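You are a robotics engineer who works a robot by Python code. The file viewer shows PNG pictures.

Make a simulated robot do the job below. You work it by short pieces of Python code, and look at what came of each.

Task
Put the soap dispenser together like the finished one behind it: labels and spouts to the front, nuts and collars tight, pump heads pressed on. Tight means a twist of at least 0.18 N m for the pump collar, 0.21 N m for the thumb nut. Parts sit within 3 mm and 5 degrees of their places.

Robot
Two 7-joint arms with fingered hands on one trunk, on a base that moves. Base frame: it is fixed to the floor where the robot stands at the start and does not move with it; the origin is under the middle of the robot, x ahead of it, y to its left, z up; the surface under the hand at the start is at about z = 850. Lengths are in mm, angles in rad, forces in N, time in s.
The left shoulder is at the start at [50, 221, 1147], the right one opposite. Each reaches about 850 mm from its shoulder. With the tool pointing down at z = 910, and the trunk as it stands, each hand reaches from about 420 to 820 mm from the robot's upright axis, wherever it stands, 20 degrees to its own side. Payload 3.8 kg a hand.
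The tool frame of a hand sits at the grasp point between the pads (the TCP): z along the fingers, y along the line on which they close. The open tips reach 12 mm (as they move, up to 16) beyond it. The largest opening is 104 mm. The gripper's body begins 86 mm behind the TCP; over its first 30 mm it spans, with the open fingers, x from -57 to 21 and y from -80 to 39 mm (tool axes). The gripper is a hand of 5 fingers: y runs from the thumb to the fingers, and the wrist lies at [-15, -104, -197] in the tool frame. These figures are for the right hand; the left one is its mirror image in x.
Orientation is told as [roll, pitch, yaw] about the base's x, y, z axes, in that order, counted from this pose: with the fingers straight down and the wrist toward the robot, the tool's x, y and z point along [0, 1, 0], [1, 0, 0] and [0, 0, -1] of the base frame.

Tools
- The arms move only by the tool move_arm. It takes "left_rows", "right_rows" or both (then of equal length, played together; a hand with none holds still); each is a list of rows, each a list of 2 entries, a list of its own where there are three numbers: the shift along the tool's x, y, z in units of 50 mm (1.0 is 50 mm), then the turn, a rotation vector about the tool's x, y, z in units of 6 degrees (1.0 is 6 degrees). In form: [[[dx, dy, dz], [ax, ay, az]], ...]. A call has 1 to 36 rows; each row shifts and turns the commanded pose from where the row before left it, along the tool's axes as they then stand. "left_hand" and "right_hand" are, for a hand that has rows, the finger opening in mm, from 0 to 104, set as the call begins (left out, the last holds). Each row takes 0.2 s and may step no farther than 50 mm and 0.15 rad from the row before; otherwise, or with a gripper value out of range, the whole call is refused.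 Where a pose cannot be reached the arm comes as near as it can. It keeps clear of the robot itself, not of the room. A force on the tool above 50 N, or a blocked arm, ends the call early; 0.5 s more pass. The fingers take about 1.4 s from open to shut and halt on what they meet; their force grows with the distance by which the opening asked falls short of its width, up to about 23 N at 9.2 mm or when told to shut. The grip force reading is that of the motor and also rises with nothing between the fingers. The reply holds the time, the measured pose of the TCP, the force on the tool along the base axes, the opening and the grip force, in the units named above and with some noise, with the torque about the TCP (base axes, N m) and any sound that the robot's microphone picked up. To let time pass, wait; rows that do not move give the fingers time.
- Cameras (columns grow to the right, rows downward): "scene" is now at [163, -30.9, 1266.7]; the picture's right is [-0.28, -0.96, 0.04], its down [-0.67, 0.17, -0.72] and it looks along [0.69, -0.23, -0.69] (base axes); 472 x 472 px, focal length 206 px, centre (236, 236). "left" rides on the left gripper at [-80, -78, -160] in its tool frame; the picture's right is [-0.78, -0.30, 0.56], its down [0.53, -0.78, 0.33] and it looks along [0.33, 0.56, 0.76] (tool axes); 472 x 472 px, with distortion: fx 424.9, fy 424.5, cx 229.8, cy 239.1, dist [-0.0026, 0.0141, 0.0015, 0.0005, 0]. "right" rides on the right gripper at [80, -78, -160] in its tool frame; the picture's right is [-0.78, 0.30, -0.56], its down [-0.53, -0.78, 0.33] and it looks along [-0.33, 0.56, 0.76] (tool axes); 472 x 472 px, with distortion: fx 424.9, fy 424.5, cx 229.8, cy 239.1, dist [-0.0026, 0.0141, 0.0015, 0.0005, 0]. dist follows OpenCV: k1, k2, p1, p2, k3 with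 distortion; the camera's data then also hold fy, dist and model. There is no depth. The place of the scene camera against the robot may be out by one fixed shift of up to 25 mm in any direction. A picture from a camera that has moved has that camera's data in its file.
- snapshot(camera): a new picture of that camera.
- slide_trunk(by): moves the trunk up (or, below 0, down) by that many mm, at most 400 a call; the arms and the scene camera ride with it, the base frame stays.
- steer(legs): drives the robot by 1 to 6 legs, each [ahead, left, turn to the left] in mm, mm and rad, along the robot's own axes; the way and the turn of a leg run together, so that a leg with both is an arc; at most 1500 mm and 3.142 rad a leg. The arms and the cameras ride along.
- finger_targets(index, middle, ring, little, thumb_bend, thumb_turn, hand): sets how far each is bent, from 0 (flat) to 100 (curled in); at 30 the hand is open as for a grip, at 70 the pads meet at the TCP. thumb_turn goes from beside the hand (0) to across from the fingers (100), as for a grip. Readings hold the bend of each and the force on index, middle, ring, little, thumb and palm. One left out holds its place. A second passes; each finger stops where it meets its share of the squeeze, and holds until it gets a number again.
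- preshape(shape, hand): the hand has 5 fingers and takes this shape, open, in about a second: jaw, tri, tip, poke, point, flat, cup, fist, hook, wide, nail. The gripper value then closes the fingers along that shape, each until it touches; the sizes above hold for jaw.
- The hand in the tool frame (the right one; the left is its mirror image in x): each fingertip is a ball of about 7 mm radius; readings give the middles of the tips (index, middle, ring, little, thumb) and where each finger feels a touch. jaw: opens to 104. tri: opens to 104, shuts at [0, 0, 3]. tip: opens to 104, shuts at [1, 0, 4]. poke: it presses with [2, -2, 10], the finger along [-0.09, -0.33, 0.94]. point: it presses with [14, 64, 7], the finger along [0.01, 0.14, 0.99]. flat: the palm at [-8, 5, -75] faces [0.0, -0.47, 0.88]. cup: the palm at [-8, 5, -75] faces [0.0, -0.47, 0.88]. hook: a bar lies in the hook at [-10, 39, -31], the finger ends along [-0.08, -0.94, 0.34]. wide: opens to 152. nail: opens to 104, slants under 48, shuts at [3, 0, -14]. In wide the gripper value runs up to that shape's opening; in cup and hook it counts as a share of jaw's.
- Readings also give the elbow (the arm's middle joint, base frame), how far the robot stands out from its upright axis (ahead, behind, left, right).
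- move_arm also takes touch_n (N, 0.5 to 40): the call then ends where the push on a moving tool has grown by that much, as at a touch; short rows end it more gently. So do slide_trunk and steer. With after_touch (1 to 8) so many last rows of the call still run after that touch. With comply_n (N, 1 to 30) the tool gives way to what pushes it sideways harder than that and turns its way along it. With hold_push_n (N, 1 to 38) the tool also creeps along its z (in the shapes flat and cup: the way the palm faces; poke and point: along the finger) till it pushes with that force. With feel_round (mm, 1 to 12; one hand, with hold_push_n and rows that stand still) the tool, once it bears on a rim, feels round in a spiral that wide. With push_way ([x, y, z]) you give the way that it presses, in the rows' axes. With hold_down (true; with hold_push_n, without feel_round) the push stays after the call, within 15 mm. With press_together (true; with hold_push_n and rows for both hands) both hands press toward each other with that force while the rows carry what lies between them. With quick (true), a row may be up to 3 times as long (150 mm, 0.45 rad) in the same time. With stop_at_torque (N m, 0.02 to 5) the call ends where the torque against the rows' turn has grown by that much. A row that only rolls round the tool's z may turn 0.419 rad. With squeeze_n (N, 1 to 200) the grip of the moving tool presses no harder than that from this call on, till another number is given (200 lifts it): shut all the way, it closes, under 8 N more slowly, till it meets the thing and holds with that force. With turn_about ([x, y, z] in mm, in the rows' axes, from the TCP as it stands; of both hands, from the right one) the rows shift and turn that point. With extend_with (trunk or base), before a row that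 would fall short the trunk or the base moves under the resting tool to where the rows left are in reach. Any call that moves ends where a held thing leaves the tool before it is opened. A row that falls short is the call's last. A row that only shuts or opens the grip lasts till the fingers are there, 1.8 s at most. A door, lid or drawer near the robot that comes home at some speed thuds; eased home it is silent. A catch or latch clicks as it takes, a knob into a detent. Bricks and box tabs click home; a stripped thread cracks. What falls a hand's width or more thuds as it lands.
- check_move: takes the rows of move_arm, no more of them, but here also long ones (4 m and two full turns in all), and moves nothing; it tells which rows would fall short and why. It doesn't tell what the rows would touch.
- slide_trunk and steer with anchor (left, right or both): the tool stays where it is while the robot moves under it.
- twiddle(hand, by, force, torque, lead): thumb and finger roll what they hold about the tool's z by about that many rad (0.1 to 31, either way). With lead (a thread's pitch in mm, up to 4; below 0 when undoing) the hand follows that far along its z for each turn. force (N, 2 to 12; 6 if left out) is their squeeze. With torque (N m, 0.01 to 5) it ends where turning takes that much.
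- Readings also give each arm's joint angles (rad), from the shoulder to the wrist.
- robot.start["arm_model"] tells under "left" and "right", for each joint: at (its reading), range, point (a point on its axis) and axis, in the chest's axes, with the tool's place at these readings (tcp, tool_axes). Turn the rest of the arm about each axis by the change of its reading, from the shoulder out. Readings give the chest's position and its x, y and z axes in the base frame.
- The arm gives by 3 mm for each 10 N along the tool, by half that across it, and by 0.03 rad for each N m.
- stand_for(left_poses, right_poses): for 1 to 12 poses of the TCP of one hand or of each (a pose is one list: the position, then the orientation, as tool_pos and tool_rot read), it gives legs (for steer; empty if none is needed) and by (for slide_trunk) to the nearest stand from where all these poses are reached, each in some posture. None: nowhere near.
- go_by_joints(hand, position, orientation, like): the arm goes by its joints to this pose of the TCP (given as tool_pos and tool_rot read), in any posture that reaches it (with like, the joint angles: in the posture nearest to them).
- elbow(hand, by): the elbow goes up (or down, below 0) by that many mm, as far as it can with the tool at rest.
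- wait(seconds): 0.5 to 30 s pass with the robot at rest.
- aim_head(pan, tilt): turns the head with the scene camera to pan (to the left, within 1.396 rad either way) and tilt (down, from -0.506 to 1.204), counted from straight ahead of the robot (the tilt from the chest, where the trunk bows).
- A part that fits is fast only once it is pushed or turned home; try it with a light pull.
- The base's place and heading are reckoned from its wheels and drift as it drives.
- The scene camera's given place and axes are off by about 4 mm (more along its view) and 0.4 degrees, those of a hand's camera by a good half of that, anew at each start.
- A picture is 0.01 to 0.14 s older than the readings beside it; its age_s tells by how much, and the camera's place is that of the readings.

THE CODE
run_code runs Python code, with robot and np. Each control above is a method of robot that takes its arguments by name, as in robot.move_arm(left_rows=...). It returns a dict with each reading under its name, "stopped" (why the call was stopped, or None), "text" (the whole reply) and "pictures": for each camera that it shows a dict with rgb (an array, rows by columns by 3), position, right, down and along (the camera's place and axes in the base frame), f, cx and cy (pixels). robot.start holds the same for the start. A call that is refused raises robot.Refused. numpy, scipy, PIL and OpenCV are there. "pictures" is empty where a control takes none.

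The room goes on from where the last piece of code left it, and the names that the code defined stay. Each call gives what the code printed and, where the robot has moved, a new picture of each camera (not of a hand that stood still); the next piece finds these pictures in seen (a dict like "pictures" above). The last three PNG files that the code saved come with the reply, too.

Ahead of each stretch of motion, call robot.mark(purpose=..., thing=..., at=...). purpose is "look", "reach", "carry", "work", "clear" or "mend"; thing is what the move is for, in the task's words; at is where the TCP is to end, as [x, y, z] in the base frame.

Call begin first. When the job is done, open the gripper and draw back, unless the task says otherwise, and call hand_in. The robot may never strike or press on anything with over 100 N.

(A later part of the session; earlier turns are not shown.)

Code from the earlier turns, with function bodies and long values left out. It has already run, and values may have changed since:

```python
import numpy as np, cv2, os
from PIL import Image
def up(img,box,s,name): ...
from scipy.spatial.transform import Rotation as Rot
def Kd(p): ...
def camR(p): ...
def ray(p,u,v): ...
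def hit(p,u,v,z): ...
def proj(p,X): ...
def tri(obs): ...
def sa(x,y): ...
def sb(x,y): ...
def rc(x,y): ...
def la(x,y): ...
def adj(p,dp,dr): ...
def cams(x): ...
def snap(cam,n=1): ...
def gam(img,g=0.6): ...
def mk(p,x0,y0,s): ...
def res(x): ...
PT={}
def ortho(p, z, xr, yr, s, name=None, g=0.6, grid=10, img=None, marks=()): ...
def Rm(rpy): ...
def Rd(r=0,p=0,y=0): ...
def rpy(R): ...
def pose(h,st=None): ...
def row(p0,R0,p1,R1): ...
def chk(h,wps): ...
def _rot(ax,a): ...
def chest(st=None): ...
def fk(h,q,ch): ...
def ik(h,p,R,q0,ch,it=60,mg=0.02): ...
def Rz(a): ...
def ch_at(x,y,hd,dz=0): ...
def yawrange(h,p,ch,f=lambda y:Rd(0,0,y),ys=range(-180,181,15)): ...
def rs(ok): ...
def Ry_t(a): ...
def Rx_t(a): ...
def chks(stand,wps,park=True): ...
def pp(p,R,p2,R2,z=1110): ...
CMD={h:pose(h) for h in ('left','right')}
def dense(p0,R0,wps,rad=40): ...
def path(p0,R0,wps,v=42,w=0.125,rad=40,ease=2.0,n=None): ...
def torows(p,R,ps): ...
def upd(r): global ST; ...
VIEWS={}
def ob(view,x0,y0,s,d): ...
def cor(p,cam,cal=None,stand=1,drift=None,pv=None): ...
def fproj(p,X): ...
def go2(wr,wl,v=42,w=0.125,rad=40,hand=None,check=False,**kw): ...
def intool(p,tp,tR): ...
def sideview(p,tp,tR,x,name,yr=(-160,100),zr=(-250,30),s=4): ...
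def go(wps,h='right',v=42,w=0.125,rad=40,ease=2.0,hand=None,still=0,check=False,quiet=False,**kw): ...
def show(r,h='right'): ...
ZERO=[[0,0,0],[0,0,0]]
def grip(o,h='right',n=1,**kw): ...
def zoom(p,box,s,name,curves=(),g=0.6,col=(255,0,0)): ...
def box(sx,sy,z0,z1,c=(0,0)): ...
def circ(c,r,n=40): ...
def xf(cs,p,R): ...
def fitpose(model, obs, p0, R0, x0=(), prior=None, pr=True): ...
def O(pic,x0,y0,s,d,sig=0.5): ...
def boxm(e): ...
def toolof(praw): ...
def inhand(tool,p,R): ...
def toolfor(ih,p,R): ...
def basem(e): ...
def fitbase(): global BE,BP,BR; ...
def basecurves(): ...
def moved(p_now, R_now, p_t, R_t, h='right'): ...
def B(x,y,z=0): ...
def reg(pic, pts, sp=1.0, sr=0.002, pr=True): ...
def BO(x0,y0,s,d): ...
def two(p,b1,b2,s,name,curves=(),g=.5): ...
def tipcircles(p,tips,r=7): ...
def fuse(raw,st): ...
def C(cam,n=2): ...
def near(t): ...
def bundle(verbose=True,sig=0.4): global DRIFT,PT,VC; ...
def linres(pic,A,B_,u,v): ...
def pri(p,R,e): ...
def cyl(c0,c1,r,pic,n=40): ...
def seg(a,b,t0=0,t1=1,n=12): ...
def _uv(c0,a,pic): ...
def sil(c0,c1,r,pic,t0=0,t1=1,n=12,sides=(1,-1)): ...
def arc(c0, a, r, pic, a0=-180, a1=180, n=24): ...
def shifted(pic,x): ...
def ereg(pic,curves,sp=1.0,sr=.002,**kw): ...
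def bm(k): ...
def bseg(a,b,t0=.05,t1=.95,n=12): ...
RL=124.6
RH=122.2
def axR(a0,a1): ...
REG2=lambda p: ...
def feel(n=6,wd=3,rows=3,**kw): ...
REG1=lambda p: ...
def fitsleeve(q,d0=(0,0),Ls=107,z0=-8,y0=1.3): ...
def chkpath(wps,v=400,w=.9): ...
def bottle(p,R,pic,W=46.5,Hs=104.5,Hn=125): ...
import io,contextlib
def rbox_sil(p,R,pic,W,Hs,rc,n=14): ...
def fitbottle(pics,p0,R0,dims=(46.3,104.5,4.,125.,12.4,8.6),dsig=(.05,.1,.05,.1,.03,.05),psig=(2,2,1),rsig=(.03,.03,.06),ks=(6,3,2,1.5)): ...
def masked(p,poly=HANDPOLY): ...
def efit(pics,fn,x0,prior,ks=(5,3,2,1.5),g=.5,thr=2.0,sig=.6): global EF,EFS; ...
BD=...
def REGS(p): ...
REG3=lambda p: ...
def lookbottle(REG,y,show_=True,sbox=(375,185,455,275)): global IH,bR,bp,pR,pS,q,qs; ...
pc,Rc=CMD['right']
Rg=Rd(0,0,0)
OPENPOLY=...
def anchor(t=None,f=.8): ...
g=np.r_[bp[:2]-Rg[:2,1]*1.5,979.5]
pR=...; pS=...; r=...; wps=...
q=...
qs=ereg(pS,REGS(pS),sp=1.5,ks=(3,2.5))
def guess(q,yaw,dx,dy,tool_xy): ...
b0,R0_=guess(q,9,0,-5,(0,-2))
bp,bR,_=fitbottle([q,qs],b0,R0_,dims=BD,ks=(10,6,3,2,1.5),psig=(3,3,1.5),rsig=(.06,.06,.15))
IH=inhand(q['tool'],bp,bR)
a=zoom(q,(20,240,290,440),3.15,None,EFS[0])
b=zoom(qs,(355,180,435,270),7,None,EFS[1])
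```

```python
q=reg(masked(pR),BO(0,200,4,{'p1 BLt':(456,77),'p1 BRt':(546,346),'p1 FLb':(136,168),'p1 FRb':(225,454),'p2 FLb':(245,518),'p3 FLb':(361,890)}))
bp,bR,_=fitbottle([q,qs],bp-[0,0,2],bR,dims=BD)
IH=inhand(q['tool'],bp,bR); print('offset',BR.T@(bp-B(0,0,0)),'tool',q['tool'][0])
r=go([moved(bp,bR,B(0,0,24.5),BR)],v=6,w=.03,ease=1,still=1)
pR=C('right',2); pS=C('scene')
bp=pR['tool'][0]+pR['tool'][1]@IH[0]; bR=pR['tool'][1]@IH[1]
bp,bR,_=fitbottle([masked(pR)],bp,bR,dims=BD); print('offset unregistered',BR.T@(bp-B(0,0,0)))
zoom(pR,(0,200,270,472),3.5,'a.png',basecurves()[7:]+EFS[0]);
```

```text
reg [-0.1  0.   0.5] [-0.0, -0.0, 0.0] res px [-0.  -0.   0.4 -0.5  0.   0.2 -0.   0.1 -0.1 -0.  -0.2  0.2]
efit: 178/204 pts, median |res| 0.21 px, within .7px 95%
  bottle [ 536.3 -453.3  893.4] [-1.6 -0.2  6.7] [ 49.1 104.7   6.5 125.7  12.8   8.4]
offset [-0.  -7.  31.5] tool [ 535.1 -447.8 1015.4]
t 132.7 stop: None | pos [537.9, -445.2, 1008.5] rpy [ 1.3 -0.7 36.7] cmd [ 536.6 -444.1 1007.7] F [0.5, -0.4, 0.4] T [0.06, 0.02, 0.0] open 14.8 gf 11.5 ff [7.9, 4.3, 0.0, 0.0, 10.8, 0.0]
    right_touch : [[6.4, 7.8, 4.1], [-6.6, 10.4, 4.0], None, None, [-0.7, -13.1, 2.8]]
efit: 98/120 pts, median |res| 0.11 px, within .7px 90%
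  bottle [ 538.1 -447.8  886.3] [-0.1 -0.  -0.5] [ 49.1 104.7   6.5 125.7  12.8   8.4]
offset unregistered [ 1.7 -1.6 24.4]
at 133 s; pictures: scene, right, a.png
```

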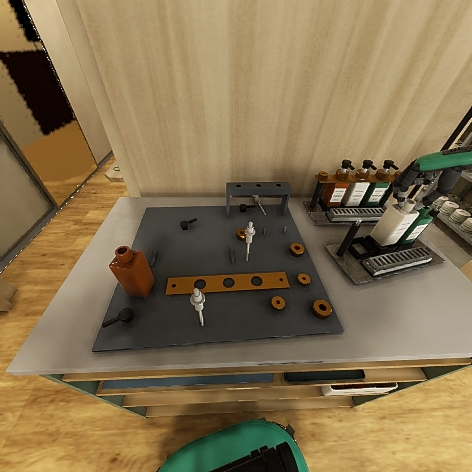

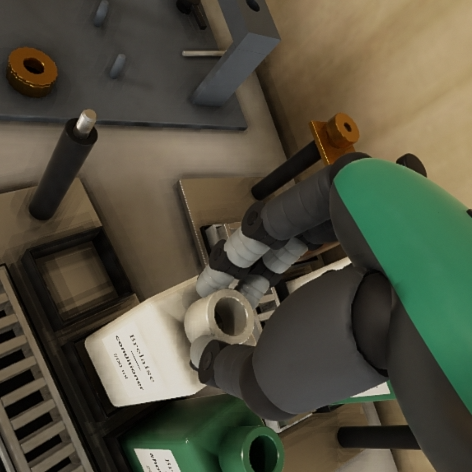

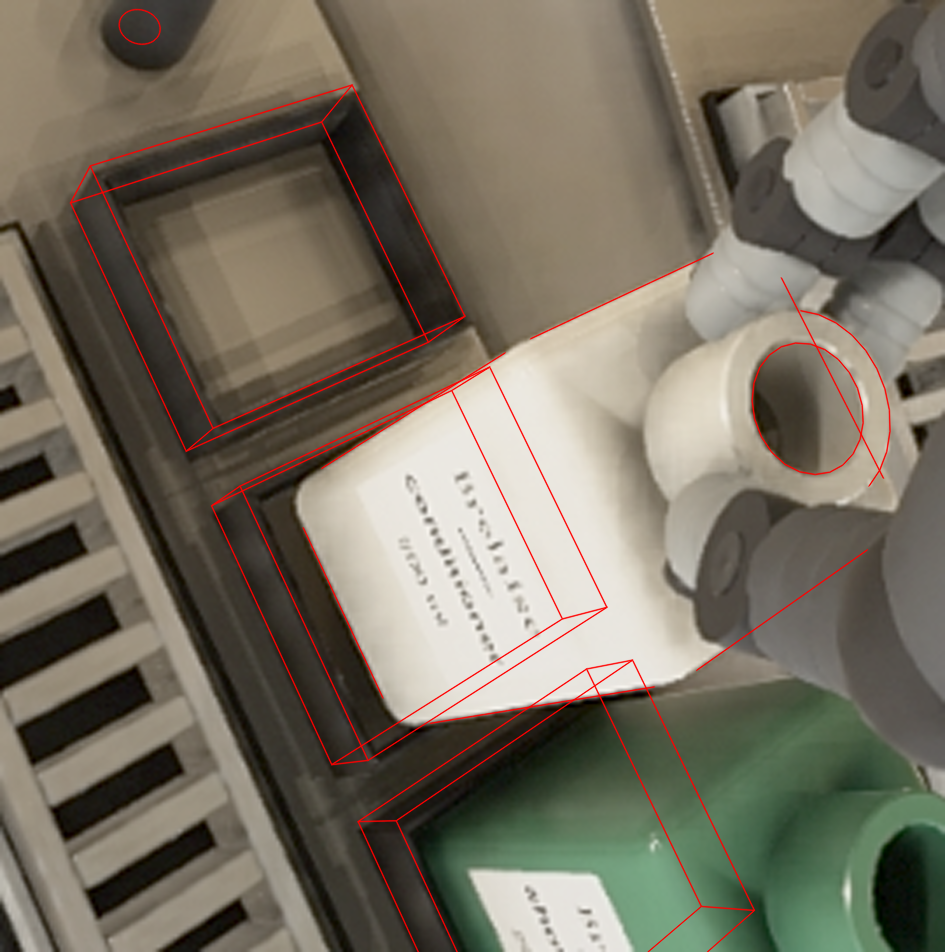

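```python
w1=moved(bp,bR,B(0,0,22),BR); w2=moved(bp,bR,B(0,0,-4),BR)
r=go([(w1[0],w1[1],0),w2],v=3.5,w=.01,ease=.5,touch_n=4)
if r['right_tool_pos'][2]<986:
    pc,Rc=CMD['right']; pT=C('right',1)
    robot.mark(purpose='clear',thing='white bottle',at=list(pc+[0,0,50]))
    r=grip(42)
    g=np.array([564.5,185.7,979.]); Rg=Rd(0,0,-28)
    robot.mark(purpose='reach',thing='amber bottle',at=list(g))
    wps=[(pc+[0,0,75],Rc,30),(g+[0,-45,70],Rd(0,0,-24),30),(g+[0,0,35],Rg)]
    d=B(0,65.8,120)
    print(chkpath([w[:2] for w in wps]+[(g,Rg),(g+[0,0,160],Rg),((550,-100,1140),Rd(0,0,30)),(d+[0,0,160],Rd(0,0,87)),(d,Rd(0,0,87))]))
    if go(wps,check=True): r=go(wps); print(r['right_joint angles'],r['right_elbow'])
    pR=C('right',2); pS=C('scene'); print(pR['tool'][0])
    bp,bR,_=fitbottle([masked(pR,OPENPOLY),pS],np.array([565.5,185.2,858.]),Rz(65-180),dims=BD,psig=(2,2,1),rsig=(.002,.002,.06))
    zoom(pR,(40,220,300,450),3,'a.png',EFS[0]);
```

```text
t 134.8 stop: None | pos [537.3, -443.4, 981.4] rpy [ 1.2 -0.9 36.8] cmd [ 535.  -442.7  979.2] F [0.8, -0.2, 2.8] T [0.03, 0.0, 0.05] open 14.4 gf 13.3 ff [8.0, 6.0, 0.1, 0.1, 12.3, 0.0]
    right_touch : [[6.8, 7.7, 3.7], [-7.2, 11.2, 4.1], None, None, [0.3, -12.8, 3.3]]
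t 136.5 stop: None | pos [536.9, -443.7, 979.8] rpy [ 1.4 -0.8 36.8] cmd [ 535.  -442.7  979.2] F [-0.1, 0.1, -0.2] T [0.03, -0.04, 0.01] open 40.1 gf 0.0 ff [0.1, 0.0, 0.1, 0.1, 0.0, 0.1]
    left_mean force : [-0.07, 0.03, 0.02]
    right_mean force : [0.11, -0.25, 0.98]
    tips [[9.1, 26.2, 3.7], [-9.5, 28.3, 4.1], [-25.4, -7.6, -55.8], [-37.1, -7.2, -64.2], [-0.1, -29.1, 3.6]]
every row is in reach
19 rows: every row is in reach
t 140.9 stop: None | pos [564.2, 185.8, 1014.5] rpy [  0.    0.1 -28. ] cmd [ 564.5  185.7 1014. ] F [-0.1, 0.9, 0.0] T [0.03, -0.02, -0.02] open 40.1 gf 0.2 ff [0.0, 0.0, 0.1, 0.1, 0.0, 0.0]
[1.974, -0.016, -1.635, 1.536, 1.25, -1.789, 1.972] [426.2, -105.3, 1221.7]
[ 564.1  185.5 1014.7]
efit: 183/204 pts, median |res| 0.20 px, within .7px 87%
  bottle [565.1 185.7 858.5] [   0.   -0. -115.] [ 49.1 104.7   6.5 125.7  12.7   8.4]
at 141 s; pictures: scene, right, a.png
```

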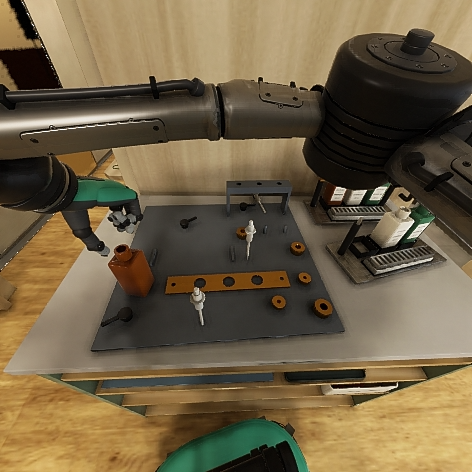

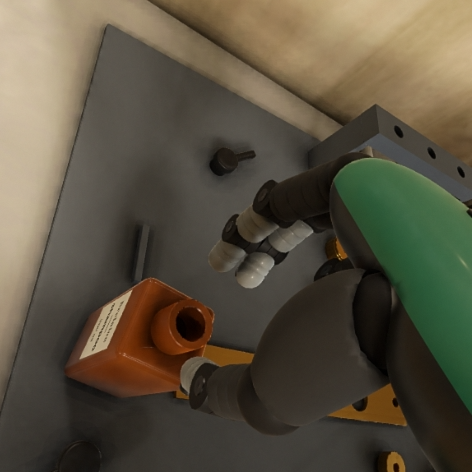

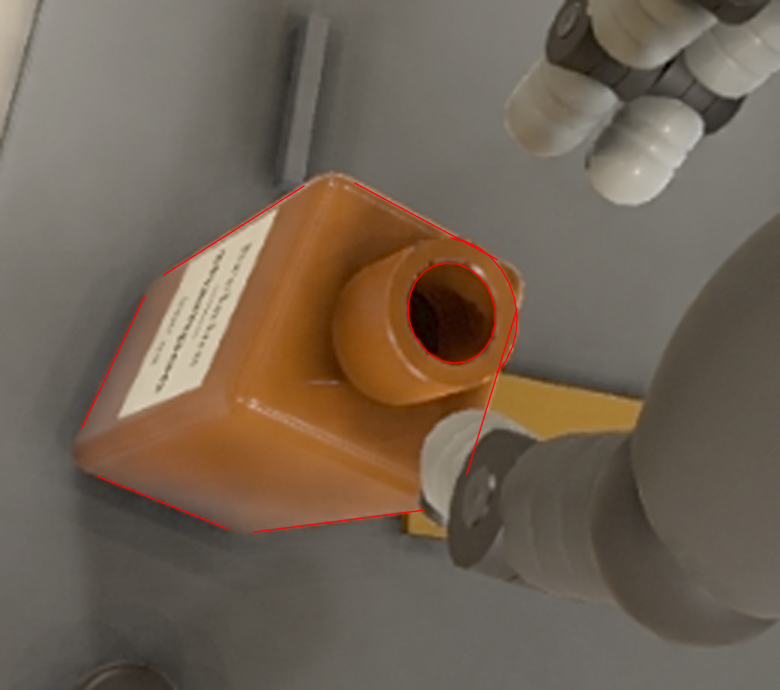

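```python
anchor(pR['tool'][0])
g=np.r_[bp[:2]-Rg[:2,1]*1.0,978]
r=go([(g,Rg)],v=16)
r=grip(0,squeeze_n=16)
IH=inhand((pose('right')[0],Rg),bp,bR); print(IH[0]); zp=r['right_tool_pos'][2]
if 12<r['right_opening']<28:
    hp,hR=toolfor(IH,B(0,65.8,21.4+7),BR); print(hp,np.degrees(rpy(hR)))
    robot.mark(purpose='carry',thing='amber bottle',at=list(hp-[0,0,28]))
    wps=[(g+[-3,0,160],Rg,70),((hp[0],hp[1],1140),hR,45),(hp+[0,0,30],hR,0),(hp,hR)]
    if go(wps,check=True): r=go(wps,still=2)
    pR=C('right',2); pS=C('scene')
    bp=pR['tool'][0]+pR['tool'][1]@IH[0]; bR=pR['tool'][1]@IH[1]
    bp,bR,_=fitbottle([masked(pR)],bp,bR,dims=BD,ks=(10,6,3,2,1.5),psig=(3,3,1),rsig=(.06,.06,.15)); print('offset unregistered',BR.T@(bp-B(0,65.8,0)))
    zoom(pR,(0,200,290,472),3.5,'a.png',basecurves()[1:]+EFS[0]);
```

```text
t 142.3 stop: None | pos [565.9, 185.8, 977.3] rpy [  0.    0.2 -27.8] cmd [564.2 186.2 978. ] F [0.0, -0.3, 0.4] T [-0.02, 0.02, -0.01] open 40.1 gf 0.0 ff [0.0, 0.1, 0.0, 0.0, 0.0, 0.1]
t 143.6 stop: None | pos [566.0, 185.6, 977.2] rpy [  0.    0.2 -27.8] cmd [564.2 186.2 978. ] F [-0.3, -0.9, -1.2] T [-0.01, -0.02, 0.01] open 16.1 gf 15.8 ff [6.0, 5.8, 0.0, 0.0, 11.5, 0.0]
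    left_mean force : [0.03, 0.19, -0.04]
    right_mean force : [-0.15, 0.18, 0.08]
    right_touch : [[6.9, 9.2, 4.2], [-7.3, 9.4, 4.4], None, None, [-0.7, -14.8, 2.8]]
    tips [[9.3, 12.7, 3.4], [-8.8, 13.7, 3.7], [-24.8, -7.6, -57.8], [-36.4, -7.5, -62.8], [-0.2, -19.3, 3.3]]
[ -0.3  -0.8 118.7]
[ 536.7 -379.5 1008.9] [ 0.   0.1 86.6]
25 rows: every row is in reach
t 149.2 stop: None | pos [538.2, -379.1, 1010.5] rpy [ 0.1  0.2 86.5] cmd [ 536.7 -379.5 1008.9] F [0.5, 0.2, 0.2] T [-0.02, 0.02, -0.05] open 14.9 gf 16.2 ff [8.2, 9.0, 0.0, 0.0, 16.3, 0.0]
    left_mean force : [0.25, 0.32, 0.3]
    right_mean force : [-0.21, 0.12, -0.53]
    right_touch : [[7.1, 7.7, 3.4], [-7.2, 9.6, 4.3], None, None, [-0.5, -13.0, 2.8]]
efit: 101/120 pts, median |res| 0.13 px, within .7px 96%
  bottle [ 539.7 -383.2  891.4] [-1.1 -0.5  5.5] [ 49.1 104.7   6.4 125.6  12.8   8.4]
offset unregistered [ 2.9 -2.8 29.6]
at 149 s; pictures: scene, right, a.png
```

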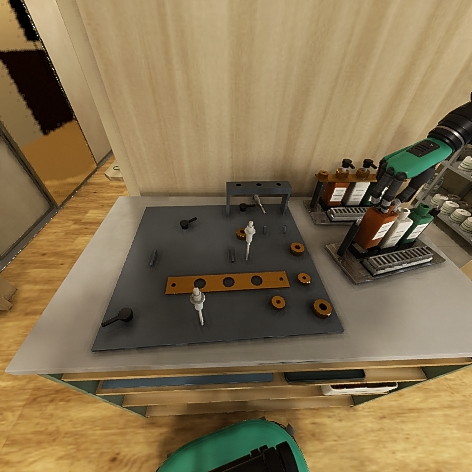

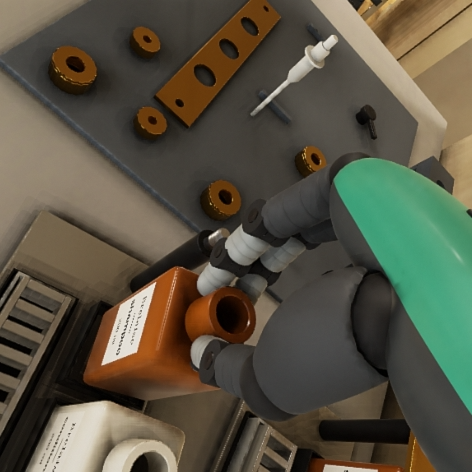

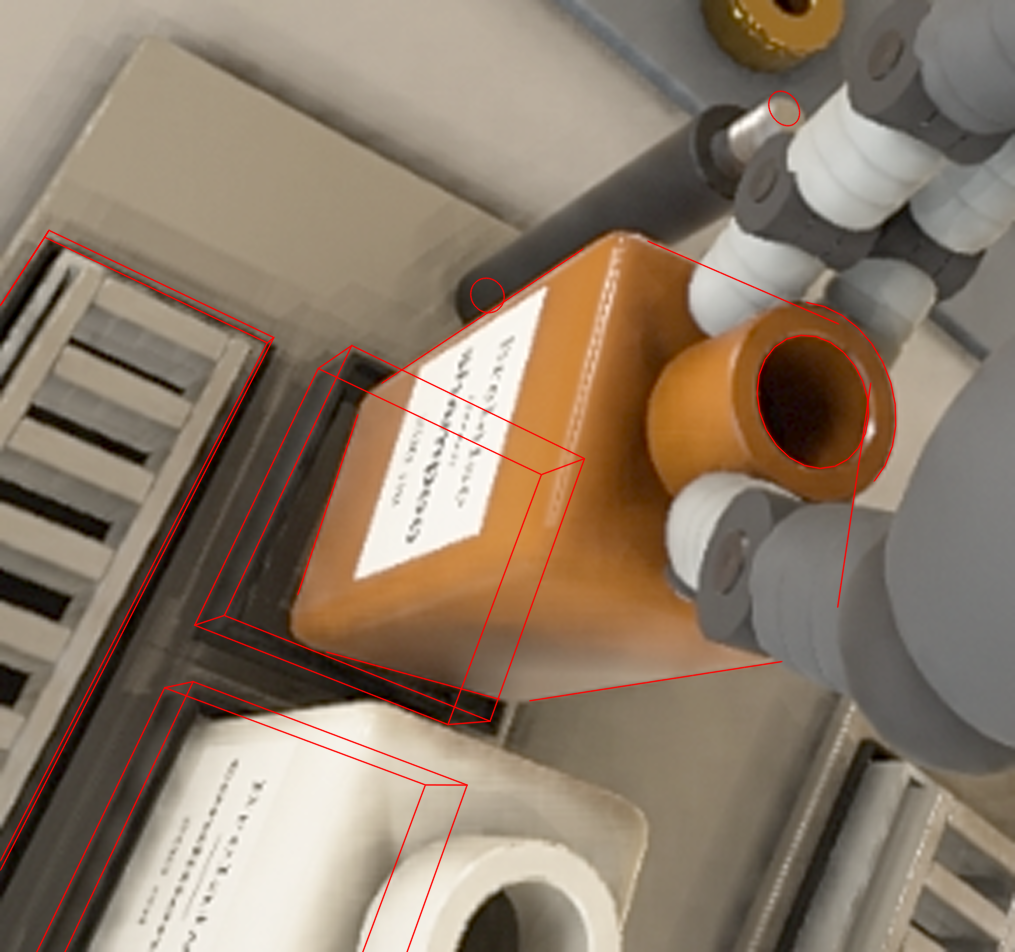

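```python
PR12=pR
q=reg(masked(pR),BO(0,200,3.5,{'p1 FLt':(350,353),'fr BLt':(273,346),'p1 BRt':(494,733),'rod1 top':(785,115),'b FL':(150,36),'p1 FRb':(193,633)}))
bp,bR,_=fitbottle([q],bp,bR,dims=BD)
IH=inhand(q['tool'],bp,bR); print('offset',BR.T@(bp-B(0,65.8,0)),'tool',q['tool'][0])
r=go([moved(bp,bR,B(0,65.8,24),BR)],v=6,w=.03,ease=1,still=1)
pR=C('right',2); pS=C('scene')
bp=pR['tool'][0]+pR['tool'][1]@IH[0]; bR=pR['tool'][1]@IH[1]
bp,bR,_=fitbottle([masked(pR)],bp,bR,dims=BD); print('offset unregistered',BR.T@(bp-B(0,65.8,0)))
zoom(pR,(0,190,290,440),3.5,'a.png',basecurves()+EFS[0]);
zoom(PR12,(40,0,400,230),3.5,'b.png');
```

```text
reg [-0.5  1.3 -0.1] [0.12, 0.09, -0.0] res px [ 0.5  0.2  0.2 -0.  -0.9 -0.7 -0.   0.4 -0.4 -1.1  0.5  0.5]
efit: 101/120 pts, median |res| 0.13 px, within .7px 96%
  bottle [ 539.1 -381.7  891.2] [-1.  -0.4  5.5] [ 49.1 104.7   6.4 125.7  12.8   8.4]
offset [ 2.2 -1.3 29.4] tool [ 537.5 -378.2 1010.5]
t 150.6 stop: None | pos [536.8, -380.4, 1004.3] rpy [ 0.5 -0.7 80.7] cmd [ 535.6 -380.  1003.5] F [0.5, 0.6, -0.6] T [0.02, 0.03, 0.01] open 14.9 gf 16.0 ff [8.7, 8.1, 0.0, 0.0, 15.8, 0.1]
    right_touch : [[7.2, 7.6, 3.7], [-8.1, 10.4, 4.3], None, None, [-1.4, -12.6, 2.6]]
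efit: 100/120 pts, median |res| 0.14 px, within .7px 99%
  bottle [ 537.5 -383.   885.5] [-0.1 -0.2  0.2] [ 49.1 104.7   6.4 125.7  12.8   8.4]
offset unregistered [ 0.7 -2.6 23.7]
at 151 s; pictures: scene, right, a.png, b.png
```

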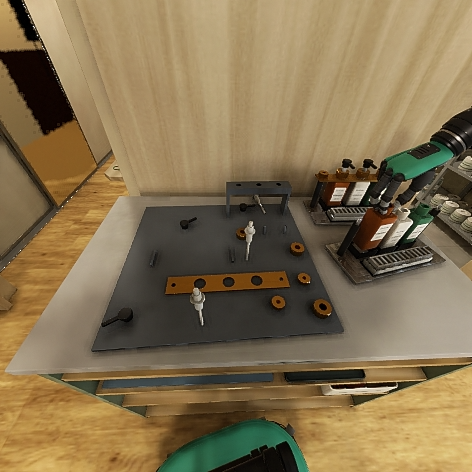

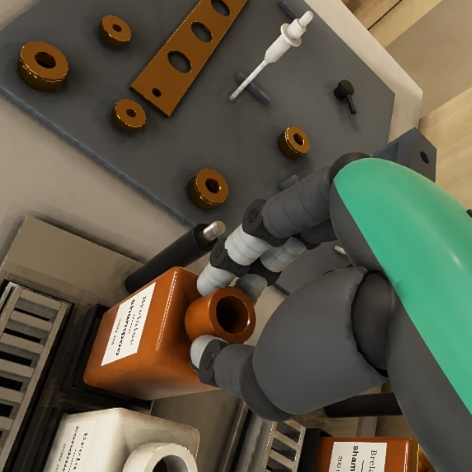

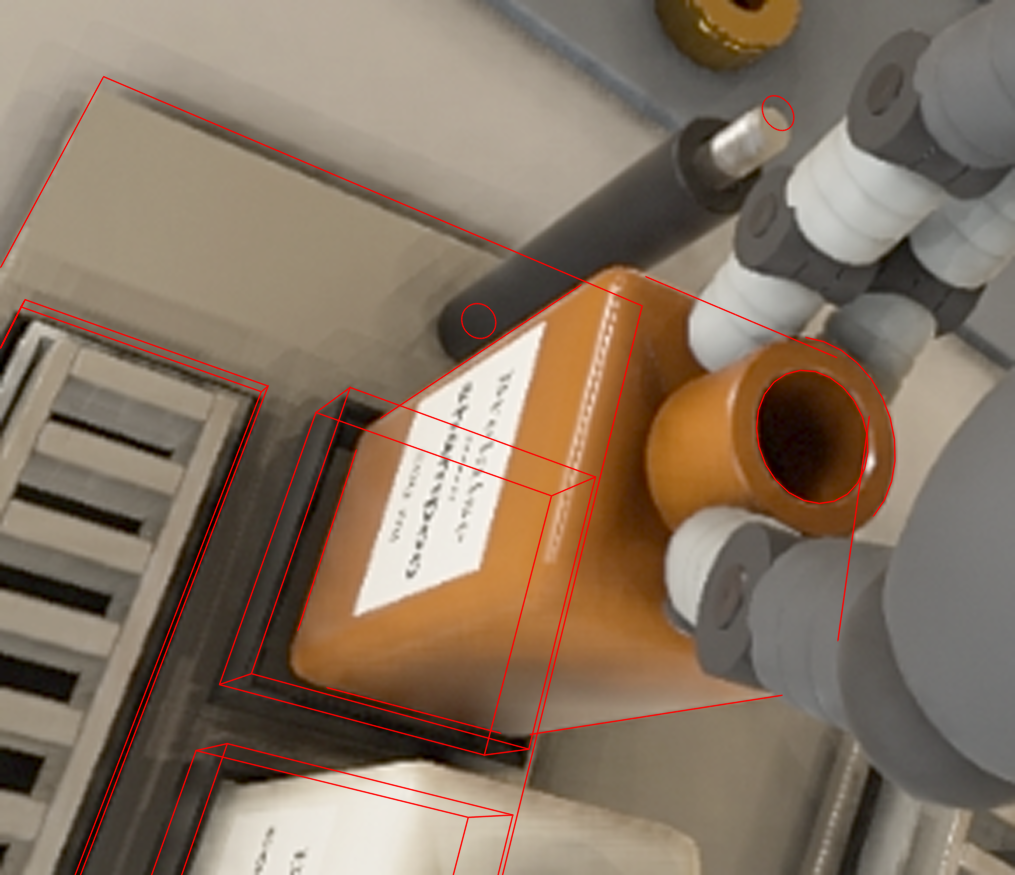

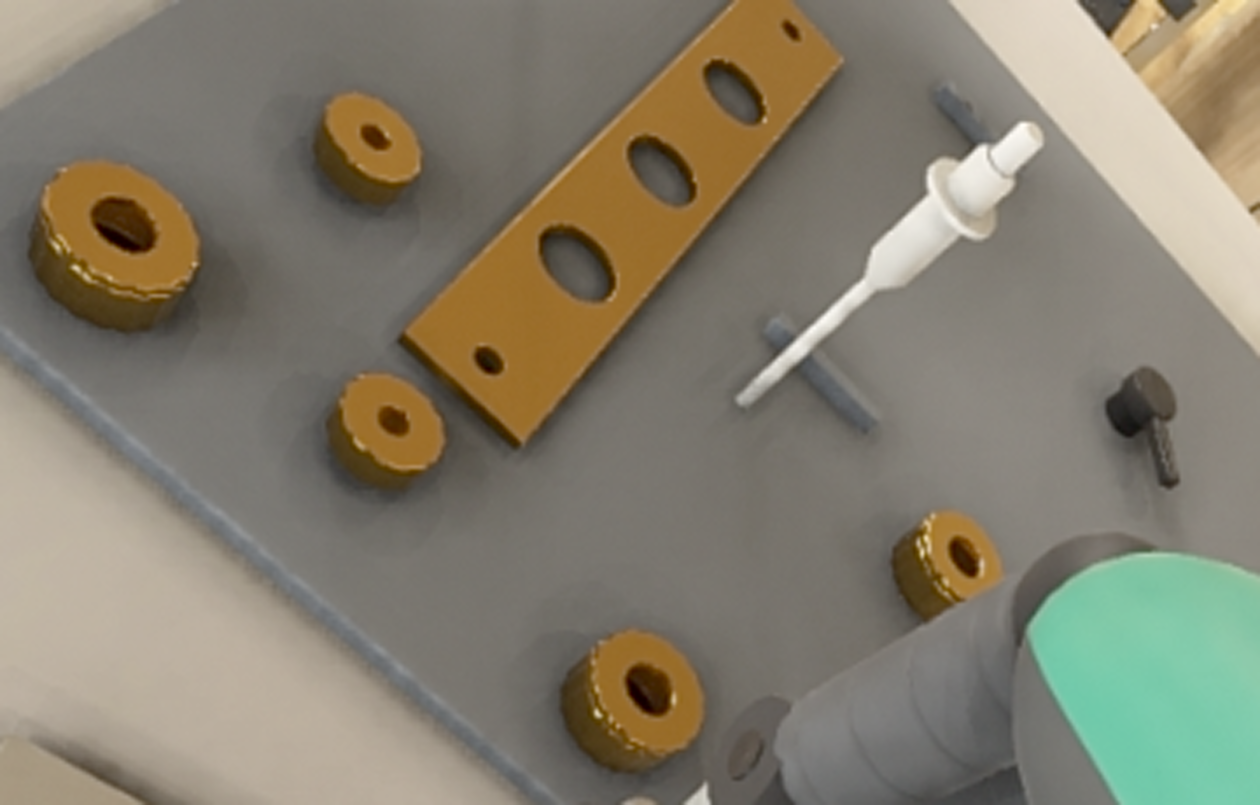

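```python
PR13=pR
q=reg(masked(pR),BO(0,190,3.5,{'p1 FLt':(346,398),'fr BLt':(265,397),'p1 BRt':(527,765),'rod1 top':(771,124),'b FL':(102,89),'fr FLt':(22,311)}),sp=1.5)
bp,bR,_=fitbottle([q],bp+[0,2,0],bR,dims=BD); print('offset',BR.T@(bp-B(0,65.8,0)),'tool',q['tool'][0])
w1=moved(bp,bR,B(0,65.8,22),BR); w2=moved(bp,bR,B(0,65.8,-4),BR)
r=go([(w1[0],w1[1],0),w2],v=3.5,w=.01,ease=.5,touch_n=4); print(zp)
```

```text
reg [-0.   1.8  0.9] [0.07, 0.13, 0.02] res px [ 0.2  0.2 -0.   0.1 -0.3 -1.2  0.7  0.4 -0.4 -0.3 -0.1  0.2]
efit: 99/120 pts, median |res| 0.12 px, within .7px 99%
  bottle [ 537.3 -381.   886.2] [-0.1 -0.   0.2] [ 49.2 104.7   6.4 125.7  12.8   8.4]
offset [ 0.4 -0.6 24.3] tool [ 536.8 -379.5 1005.9]
t 153.1 stop: stopped in row 9 (right hand): the force on the tool changed by as much as was asked; the commanded pose now lies on the row's line, as far along as the tool got | pos [536.7, -380.9, 980.9] rpy [ 0.5 -0.7 80.3] cmd [ 535.2 -379.5  980.9] F [0.2, -0.1, 0.8] T [-0.02, -0.01, 0.01] open 15.0 gf 15.5 ff [9.1, 7.4, 0.0, 0.0, 15.5, 0.1]
    right_touch : [[8.0, 8.2, 3.7], [-7.2, 10.1, 3.6], None, None, [0.2, -14.4, 2.7]]
977.2
at 153 s; pictures: scene, right
```

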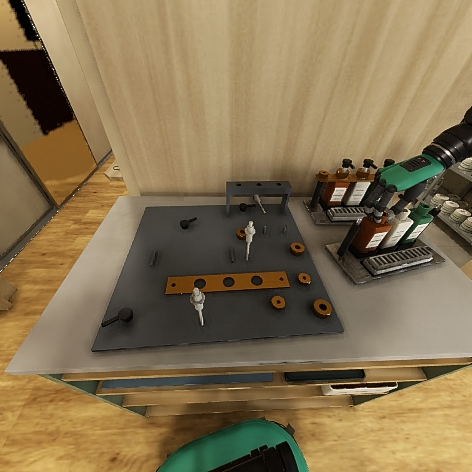

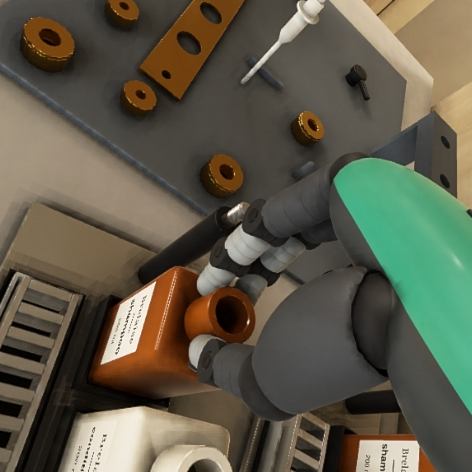

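```python
pc,Rc=CMD['right']
robot.mark(purpose='clear',thing='amber bottle',at=list(pc+[0,0,50]))
r=grip(42)
VIEWS['R12']=(PR12['raw'],'right',1)
ob('R12',40,0,3.5,{'collarB':(125,224),'nutB':(375,137),'nutA':(394,421),'collarA':(650,689),'collarC':(964,556),'plate hole R':(488,359),'plate big3':(577,263),'plate big2':(662,171),'plate big1':(735,92),'plate hole L':(791,29),'plate BL':(843,62),'head1':(1150,393),'pump1 top':(1033,134)})
ob('R12',0,200,3.5,{'fr BLt':(273,346),'p1 BRt':(494,733),'rod1 top':(785,115),'b FL':(150,36)})
g=np.array([525.9,-7.7,871.]); Rg=Rd(0,-2,-11.4)
robot.mark(purpose='reach',thing='brass plate',at=list(g))
wps=[(pc+[0,0,70],Rc,30),(g+[-3,-25,165],Rd(0,-2,-5),25),(g+[0,0,45],Rg)]
if go(wps,check=True): r=go(wps,hand=54); print(r['right_joint angles'],r['right_elbow'])
pR=C('right',2); pS=C('scene'); print(pR['tool'][0])
bundle(False)
with contextlib.redirect_stdout(io.StringIO()): fitbase()
print(BP,Rot.from_matrix(BR).as_euler('xyz',degrees=True))
for k in ('plate hole L','plate hole R','plate big1','plate big2','plate big3','pump1 top','pump2 top','collarA','collarB','collarC','nutA','nutB','head1'): print(k,PT[k])
pR=C('right',2)
def plate(p,R,d=(283,43,5,124.6,4.6,65.8,13.6)):
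    Lp,W,T,rl,rs_,pp_,rb=d
    return xf(box(W,Lp,-T,0)+[circ((0,s_*rl,0),rs_) for s_ in (1,-1)]+[circ((0,s_*pp_,0),rb) for s_ in (1,0,-1)],p,R)
zoom(pR,(0,130,340,472),3.4,'a.png',plate(np.array([525.9,-7.7,864.5]),Rz(-11.4),(283,43,5,124.6,4.6,65.8,13.6)));
```

```text
t 154.7 stop: None | pos [536.6, -380.9, 980.6] rpy [ 0.5 -0.7 80.3] cmd [ 535.2 -379.5  980.9] F [-0.4, -0.2, 0.6] T [0.01, 0.01, -0.03] open 41.5 gf 0.1 ff [0.1, 0.0, 0.0, 0.0, 0.1, 0.0]
    left_mean force : [0.11, -0.05, 0.08]
    right_mean force : [0.23, 0.02, 0.26]
    tips [[8.8, 27.4, 3.5], [-8.2, 27.6, 3.6], [-25.7, -6.6, -55.5], [-37.5, -8.0, -62.3], [0.4, -28.9, 2.9]]
19 rows: every row is in reach
t 158.9 stop: None | pos [527.2, -8.7, 915.8] rpy [ -0.1  -2.2 -11.4] cmd [525.9  -7.7 916. ] F [0.6, 0.1, 1.1] T [0.03, -0.04, 0.0] open 51.9 gf 0.0 ff [0.1, 0.0, 0.0, 0.0, 0.0, 0.1]
[1.607, 0.789, -1.604, 2.306, 0.77, -1.644, 1.703] [371.5, -326.2, 1121.2]
[527.1  -8.6 916.7]
{'scene': array([-15.2485,  -5.1799,   1.4294,  -0.0037,  -0.0047,   0.0021]), 'left': array([-0.4358, -3.9126, -0.3155, -0.004 ,  0.0003,  0.0034]), 'right': array([-1.838 ,  2.1253, -0.4282, -0.0009,  0.0058,  0.0008])} [ 0.165  -0.0723 -0.0014] 123.18266438547496
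right mount shift in tool axes [ 0.4 -2.4  1.4] tip res [ 0.2  0.1 -0.5  0.7  0.8  1.7  1.1 -0.6  0.7 -1.3  0.3  2.2  0.4  1.6 -1.   0.9]
{'S0': array([-0.7, -0. , -0.1]), 'L0': array([ 0.5, -1.2,  0.8]), 'R0': array([0. , 0.4, 0.2]), 'S1': array([ 1.3, -0.2, -0.8]), 'L1': array([ 1. ,  0.4, -0.3]), 'R1': array([ 0.3, -0.2, -0.4]), 'S2': array([ 0.,  0., -0.]), 'L2': array([-0. , -0.8, -0.1]), 'R2': array([ 0. ,  0.1, -0. ]), 'R5': array([ 0.2, -0.4, -0.5]), 'S5': array([-0.4,  0.4,  0.9]), 'R6': array([-0.7,  0.2, -0.1]), 'R7': array([0.1, 0.4, 0.3]), 'R8': array([ 0.1, -0.1,  0.2]), 'R10': array([-0.6, -0.2,  0.2]), 'R9': array([ 0.2,  0.1, -0.1]), 'R11': array([ 0.2,  0.1, -0.3]), 'R12': array([-0.5,  0.2,  0.2])}
[ 537.2 -446.8  861.1] [-0.1 -0.  -0.3]
plate hole L [550.7 114.4 864.9]
plate hole R [ 502.3 -130.1  864.7]
plate big1 [539.2  56.6 864.5]
plate big2 [526.8  -8.  864.3]
plate big3 [513.8 -72.5 864.5]
pump1 top [583.4 -70.7 987. ]
pump2 top [448.   65.7 986.2]
collarA [ 576.7 -209.7  877. ]
collarB [ 410.1 -178.6  877.5]
collarC [669.6 -86.6 877.9]
nutA [ 486.1 -179.2  874.3]
nutB [446.2 -95.  874.4]
head1 [747.8  68.6 877.3]
at 159 s; pictures: scene, right, a.png
```

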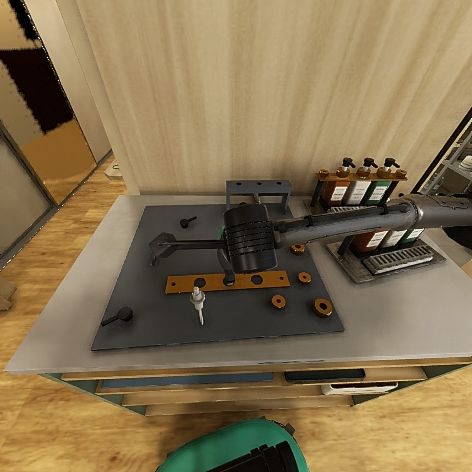

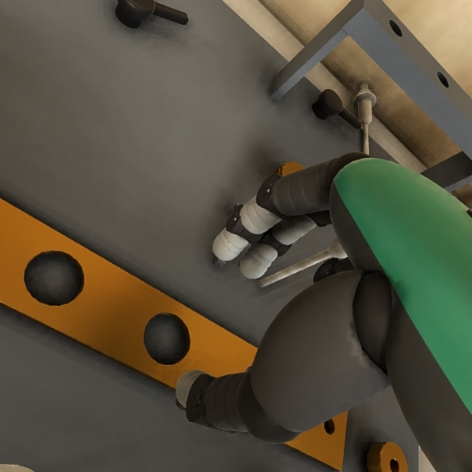

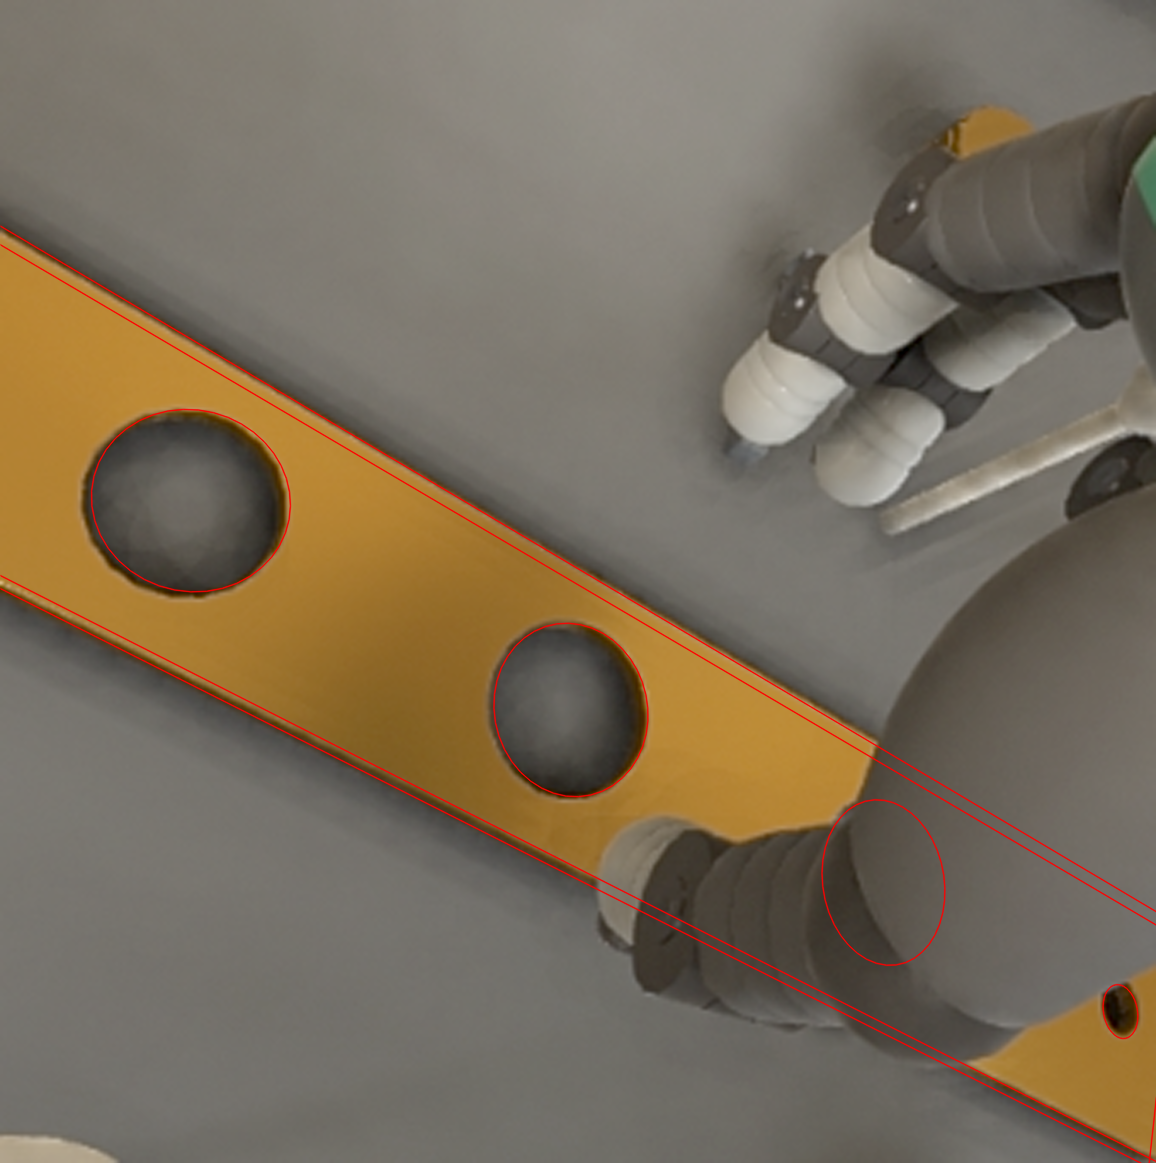

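```python
anchor(pR['tool'][0])
g=np.array([525.8,-7.4,871.])
r=go([(g+[0,0,8],Rg)],v=15,ease=1,quiet=True)
r=go([(g+[0,0,-6],Rg)],v=2,ease=.5,touch_n=3)
r=upd(robot.move_arm(right_rows=[ZERO]*6,right_hand=0,squeeze_n=14,hold_push_n=3)); CMD['right']=(np.r_[CMD['right'][0][:2],r['right_tool_pos'][2]],Rg); show(r); print(r['right_fingertips'])
pR=C('right',2); zoom(pR,(130,200,330,420),4,'a.png',plate(np.array([525.9,-7.7,864.5]),Rz(-11.4)));
```

```text
t 161.9 stop: stopped in row 6 (right hand): the force on the tool changed by as much as was asked; the commanded pose now lies on the row's line, as far along as the tool got | pos [525.8, -5.9, 870.2] rpy [ -0.2  -2.  -11.3] cmd [525.8  -7.4 870.2] F [0.1, 0.2, 0.7] T [0.03, 0.05, -0.01] open 52.4 gf 0.0 ff [0.0, 0.1, 0.0, 0.0, 0.9, 0.0]
    right_touch : [None, None, None, None, [3.5, -38.1, 11.9]]
t 164.4 stop: None | pos [526.7, -7.4, 872.6] rpy [ -0.2  -1.9 -11.4] cmd [525.8  -7.4 872.6] F [1.5, 0.0, 2.1] T [0.0, 0.09, -0.09] open 29.3 gf 13.4 ff [5.1, 6.0, 0.0, 0.1, 12.3, 0.0]
    left_mean force : [-0.06, 0.0, -0.05]
    right_mean force : [1.66, -0.58, 3.97]
    right_touch : [[13.0, 21.6, 12.3], [-4.6, 21.1, 12.0], None, None, [-4.1, -22.2, 10.2]]
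[[8.5, 20.9, 4.0], [-8.6, 22.8, 3.8], [-24.9, -5.9, -63.8], [-37.0, -5.8, -69.6], [0.3, -21.2, 3.3]]
at 164 s; pictures: scene, right, a.png
```

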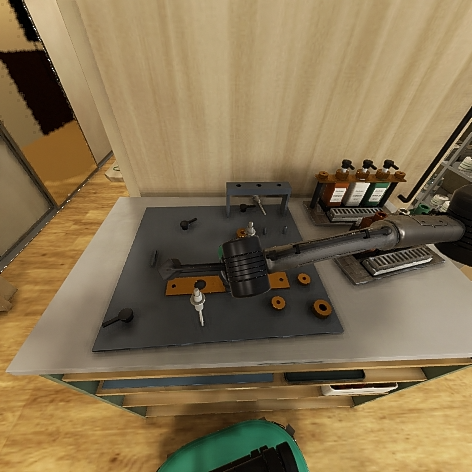

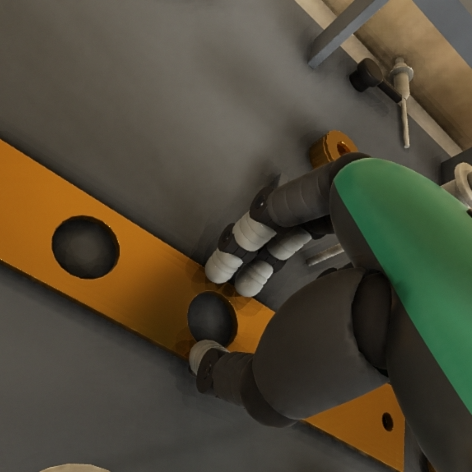

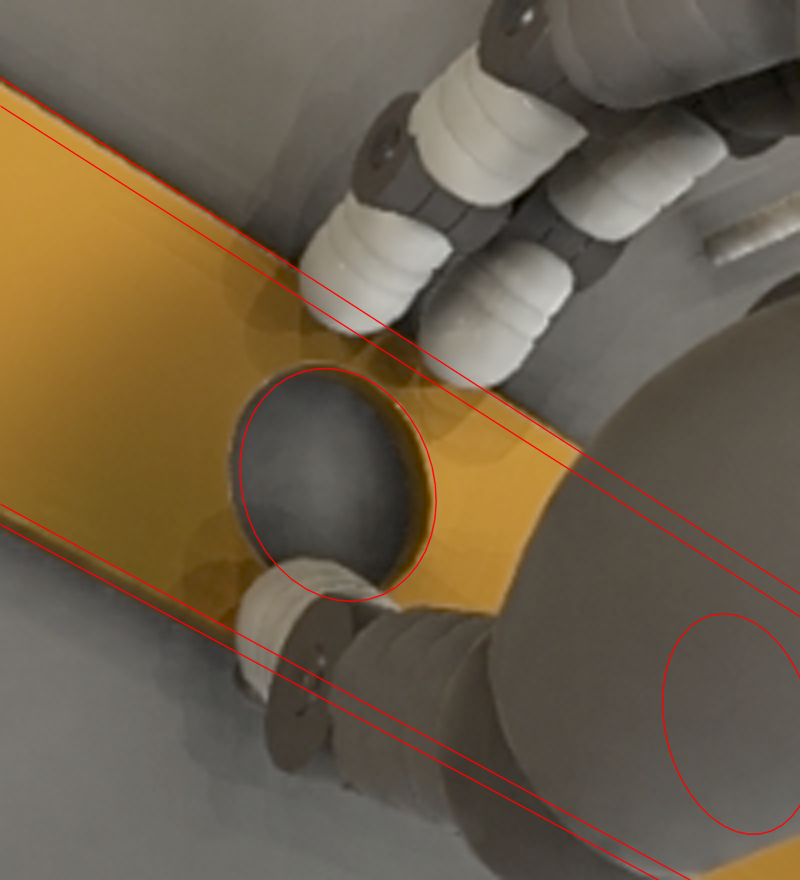

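```python
robot.mark(purpose='carry',thing='brass plate',at=list(B(0,0,119)))
pc,Rc=CMD['right']; PP0=pR
r=go([(pc+[0,0,13],Rc)],v=5,ease=.5,still=5); print(r['right_fingertips'])
pR=C('right',2)
def fitplate(pics,p0,R0,d=(283,43,5,124.6,4.6,65.8,14.0),dsig=(.1,.05,.05,.02,.05,.02,.05),psig=(2,2,2),rsig=(.05,.05,.05),ks=(6,3,2,1.5),ends=True):
    d=np.array(d,float)
    def un(x): return p0+x[:3],Rot.from_rotvec(x[3:6]).as_matrix()@R0,x[6:]
    def fn(x):
        p,R,(Lp,W,T,rl,rs_,pp_,rb)=un(x); cs=[]
        for i,pic in enumerate(pics):
            cam=R0.T@(pic['position']-p0); L_=[]
            for s_ in (1,-1):
                z=-T if cam[0]*s_>d[1]/2 else 0
                L_.append(seg((s_*W/2,-Lp/2,z),(s_*W/2,Lp/2,z),.02,.98,40))
                z=-T if cam[1]*s_>d[0]/2 else 0
                if ends: L_.append(seg((-W/2,s_*Lp/2,z),(W/2,s_*Lp/2,z),.1,.9,8))
            cs+=[(i,c_@R.T+p) for c_ in L_]
            if pic['f']>300:
                for y,r_ in ((rl,rs_),(-rl,rs_),(pp_,rb),(0,rb),(-pp_,rb)): cs.append((i,arc(p+R@[0,y,0],R[:,2],r_,pic,n=24 if r_>6 else 14)))
        return cs
    x=efit(pics,fn,np.r_[np.zeros(6),d],lambda x:np.r_[x[:3]/psig,x[3:6]/rsig,(x[6:]-d)/dsig],ks=ks)
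    p,R,dd=un(x); print('  plate',p,Rot.from_matrix(R).as_euler('xyz',degrees=True).round(2).tolist(),dd); return p,R,dd
PLPOLY=np.array([(200,268),(250,190),(330,150),(472,148),(472,472),(395,385),(300,420),(280,432),(240,408),(195,398),(185,352),(205,336),(230,350),(252,350),(262,320),(276,305),(250,302),(230,288),(205,286)],np.float32)
p0,R0_,PD=fitplate([masked(PP0,PLPOLY)],np.array([526,-7,863.5]),Rz(-11.4),dsig=(2,1,1,.05,.4,.05,.4),psig=(2,2,1),rsig=(.002,.002,.02))
print(inhand(PP0['tool'],p0,R0_)[0])
pp,pRr,_=fitplate([masked(pR,PLPOLY)],p0+pR['tool'][0]-PP0['tool'][0],R0_,d=PD); IH=inhand(pR['tool'],pp,pRr); print(IH[0])
zoom(pR,(0,120,420,472),2.6,'a.png',EFS[0]);
```

```text
t 166.4 stop: None | pos [525.5, -7.3, 885.6] rpy [ -0.2  -2.  -11.3] cmd [525.8  -7.4 885.6] F [-0.5, 0.0, -4.3] T [0.02, 0.0, 0.0] open 29.9 gf 14.3 ff [4.6, 5.5, 0.1, 0.0, 10.1, 0.0]
    left_mean force : [0.46, 0.14, 0.28]
    right_mean force : [-0.03, -0.09, -4.31]
    right_touch : [[12.7, 19.9, 11.1], [-8.8, 20.8, 11.3], None, None, [-7.0, -23.0, 10.3]]
[[9.1, 20.2, 3.7], [-7.8, 23.3, 3.7], [-24.3, -5.1, -64.7], [-37.6, -6.6, -70.1], [-0.3, -21.7, 1.7]]
efit: 103/196 pts, median |res| 0.18 px, within .7px 100%
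  plate [525.9  -6.9 864.2] [0.0, -0.02, -10.77] [279.7  43.4   1.  124.6   4.7  65.8  13.8]
[-0.  -1.   8.9]
efit: 64/196 pts, median |res| 0.31 px, within .7px 80%
  plate [523.5  -7.4 876.7] [-0.89, -0.39, -9.04] [279.7  43.4   1.  124.6   4.7  65.8  13.8]
[-0.2 -2.5  8.9]
at 166 s; pictures: scene, right, a.png
```

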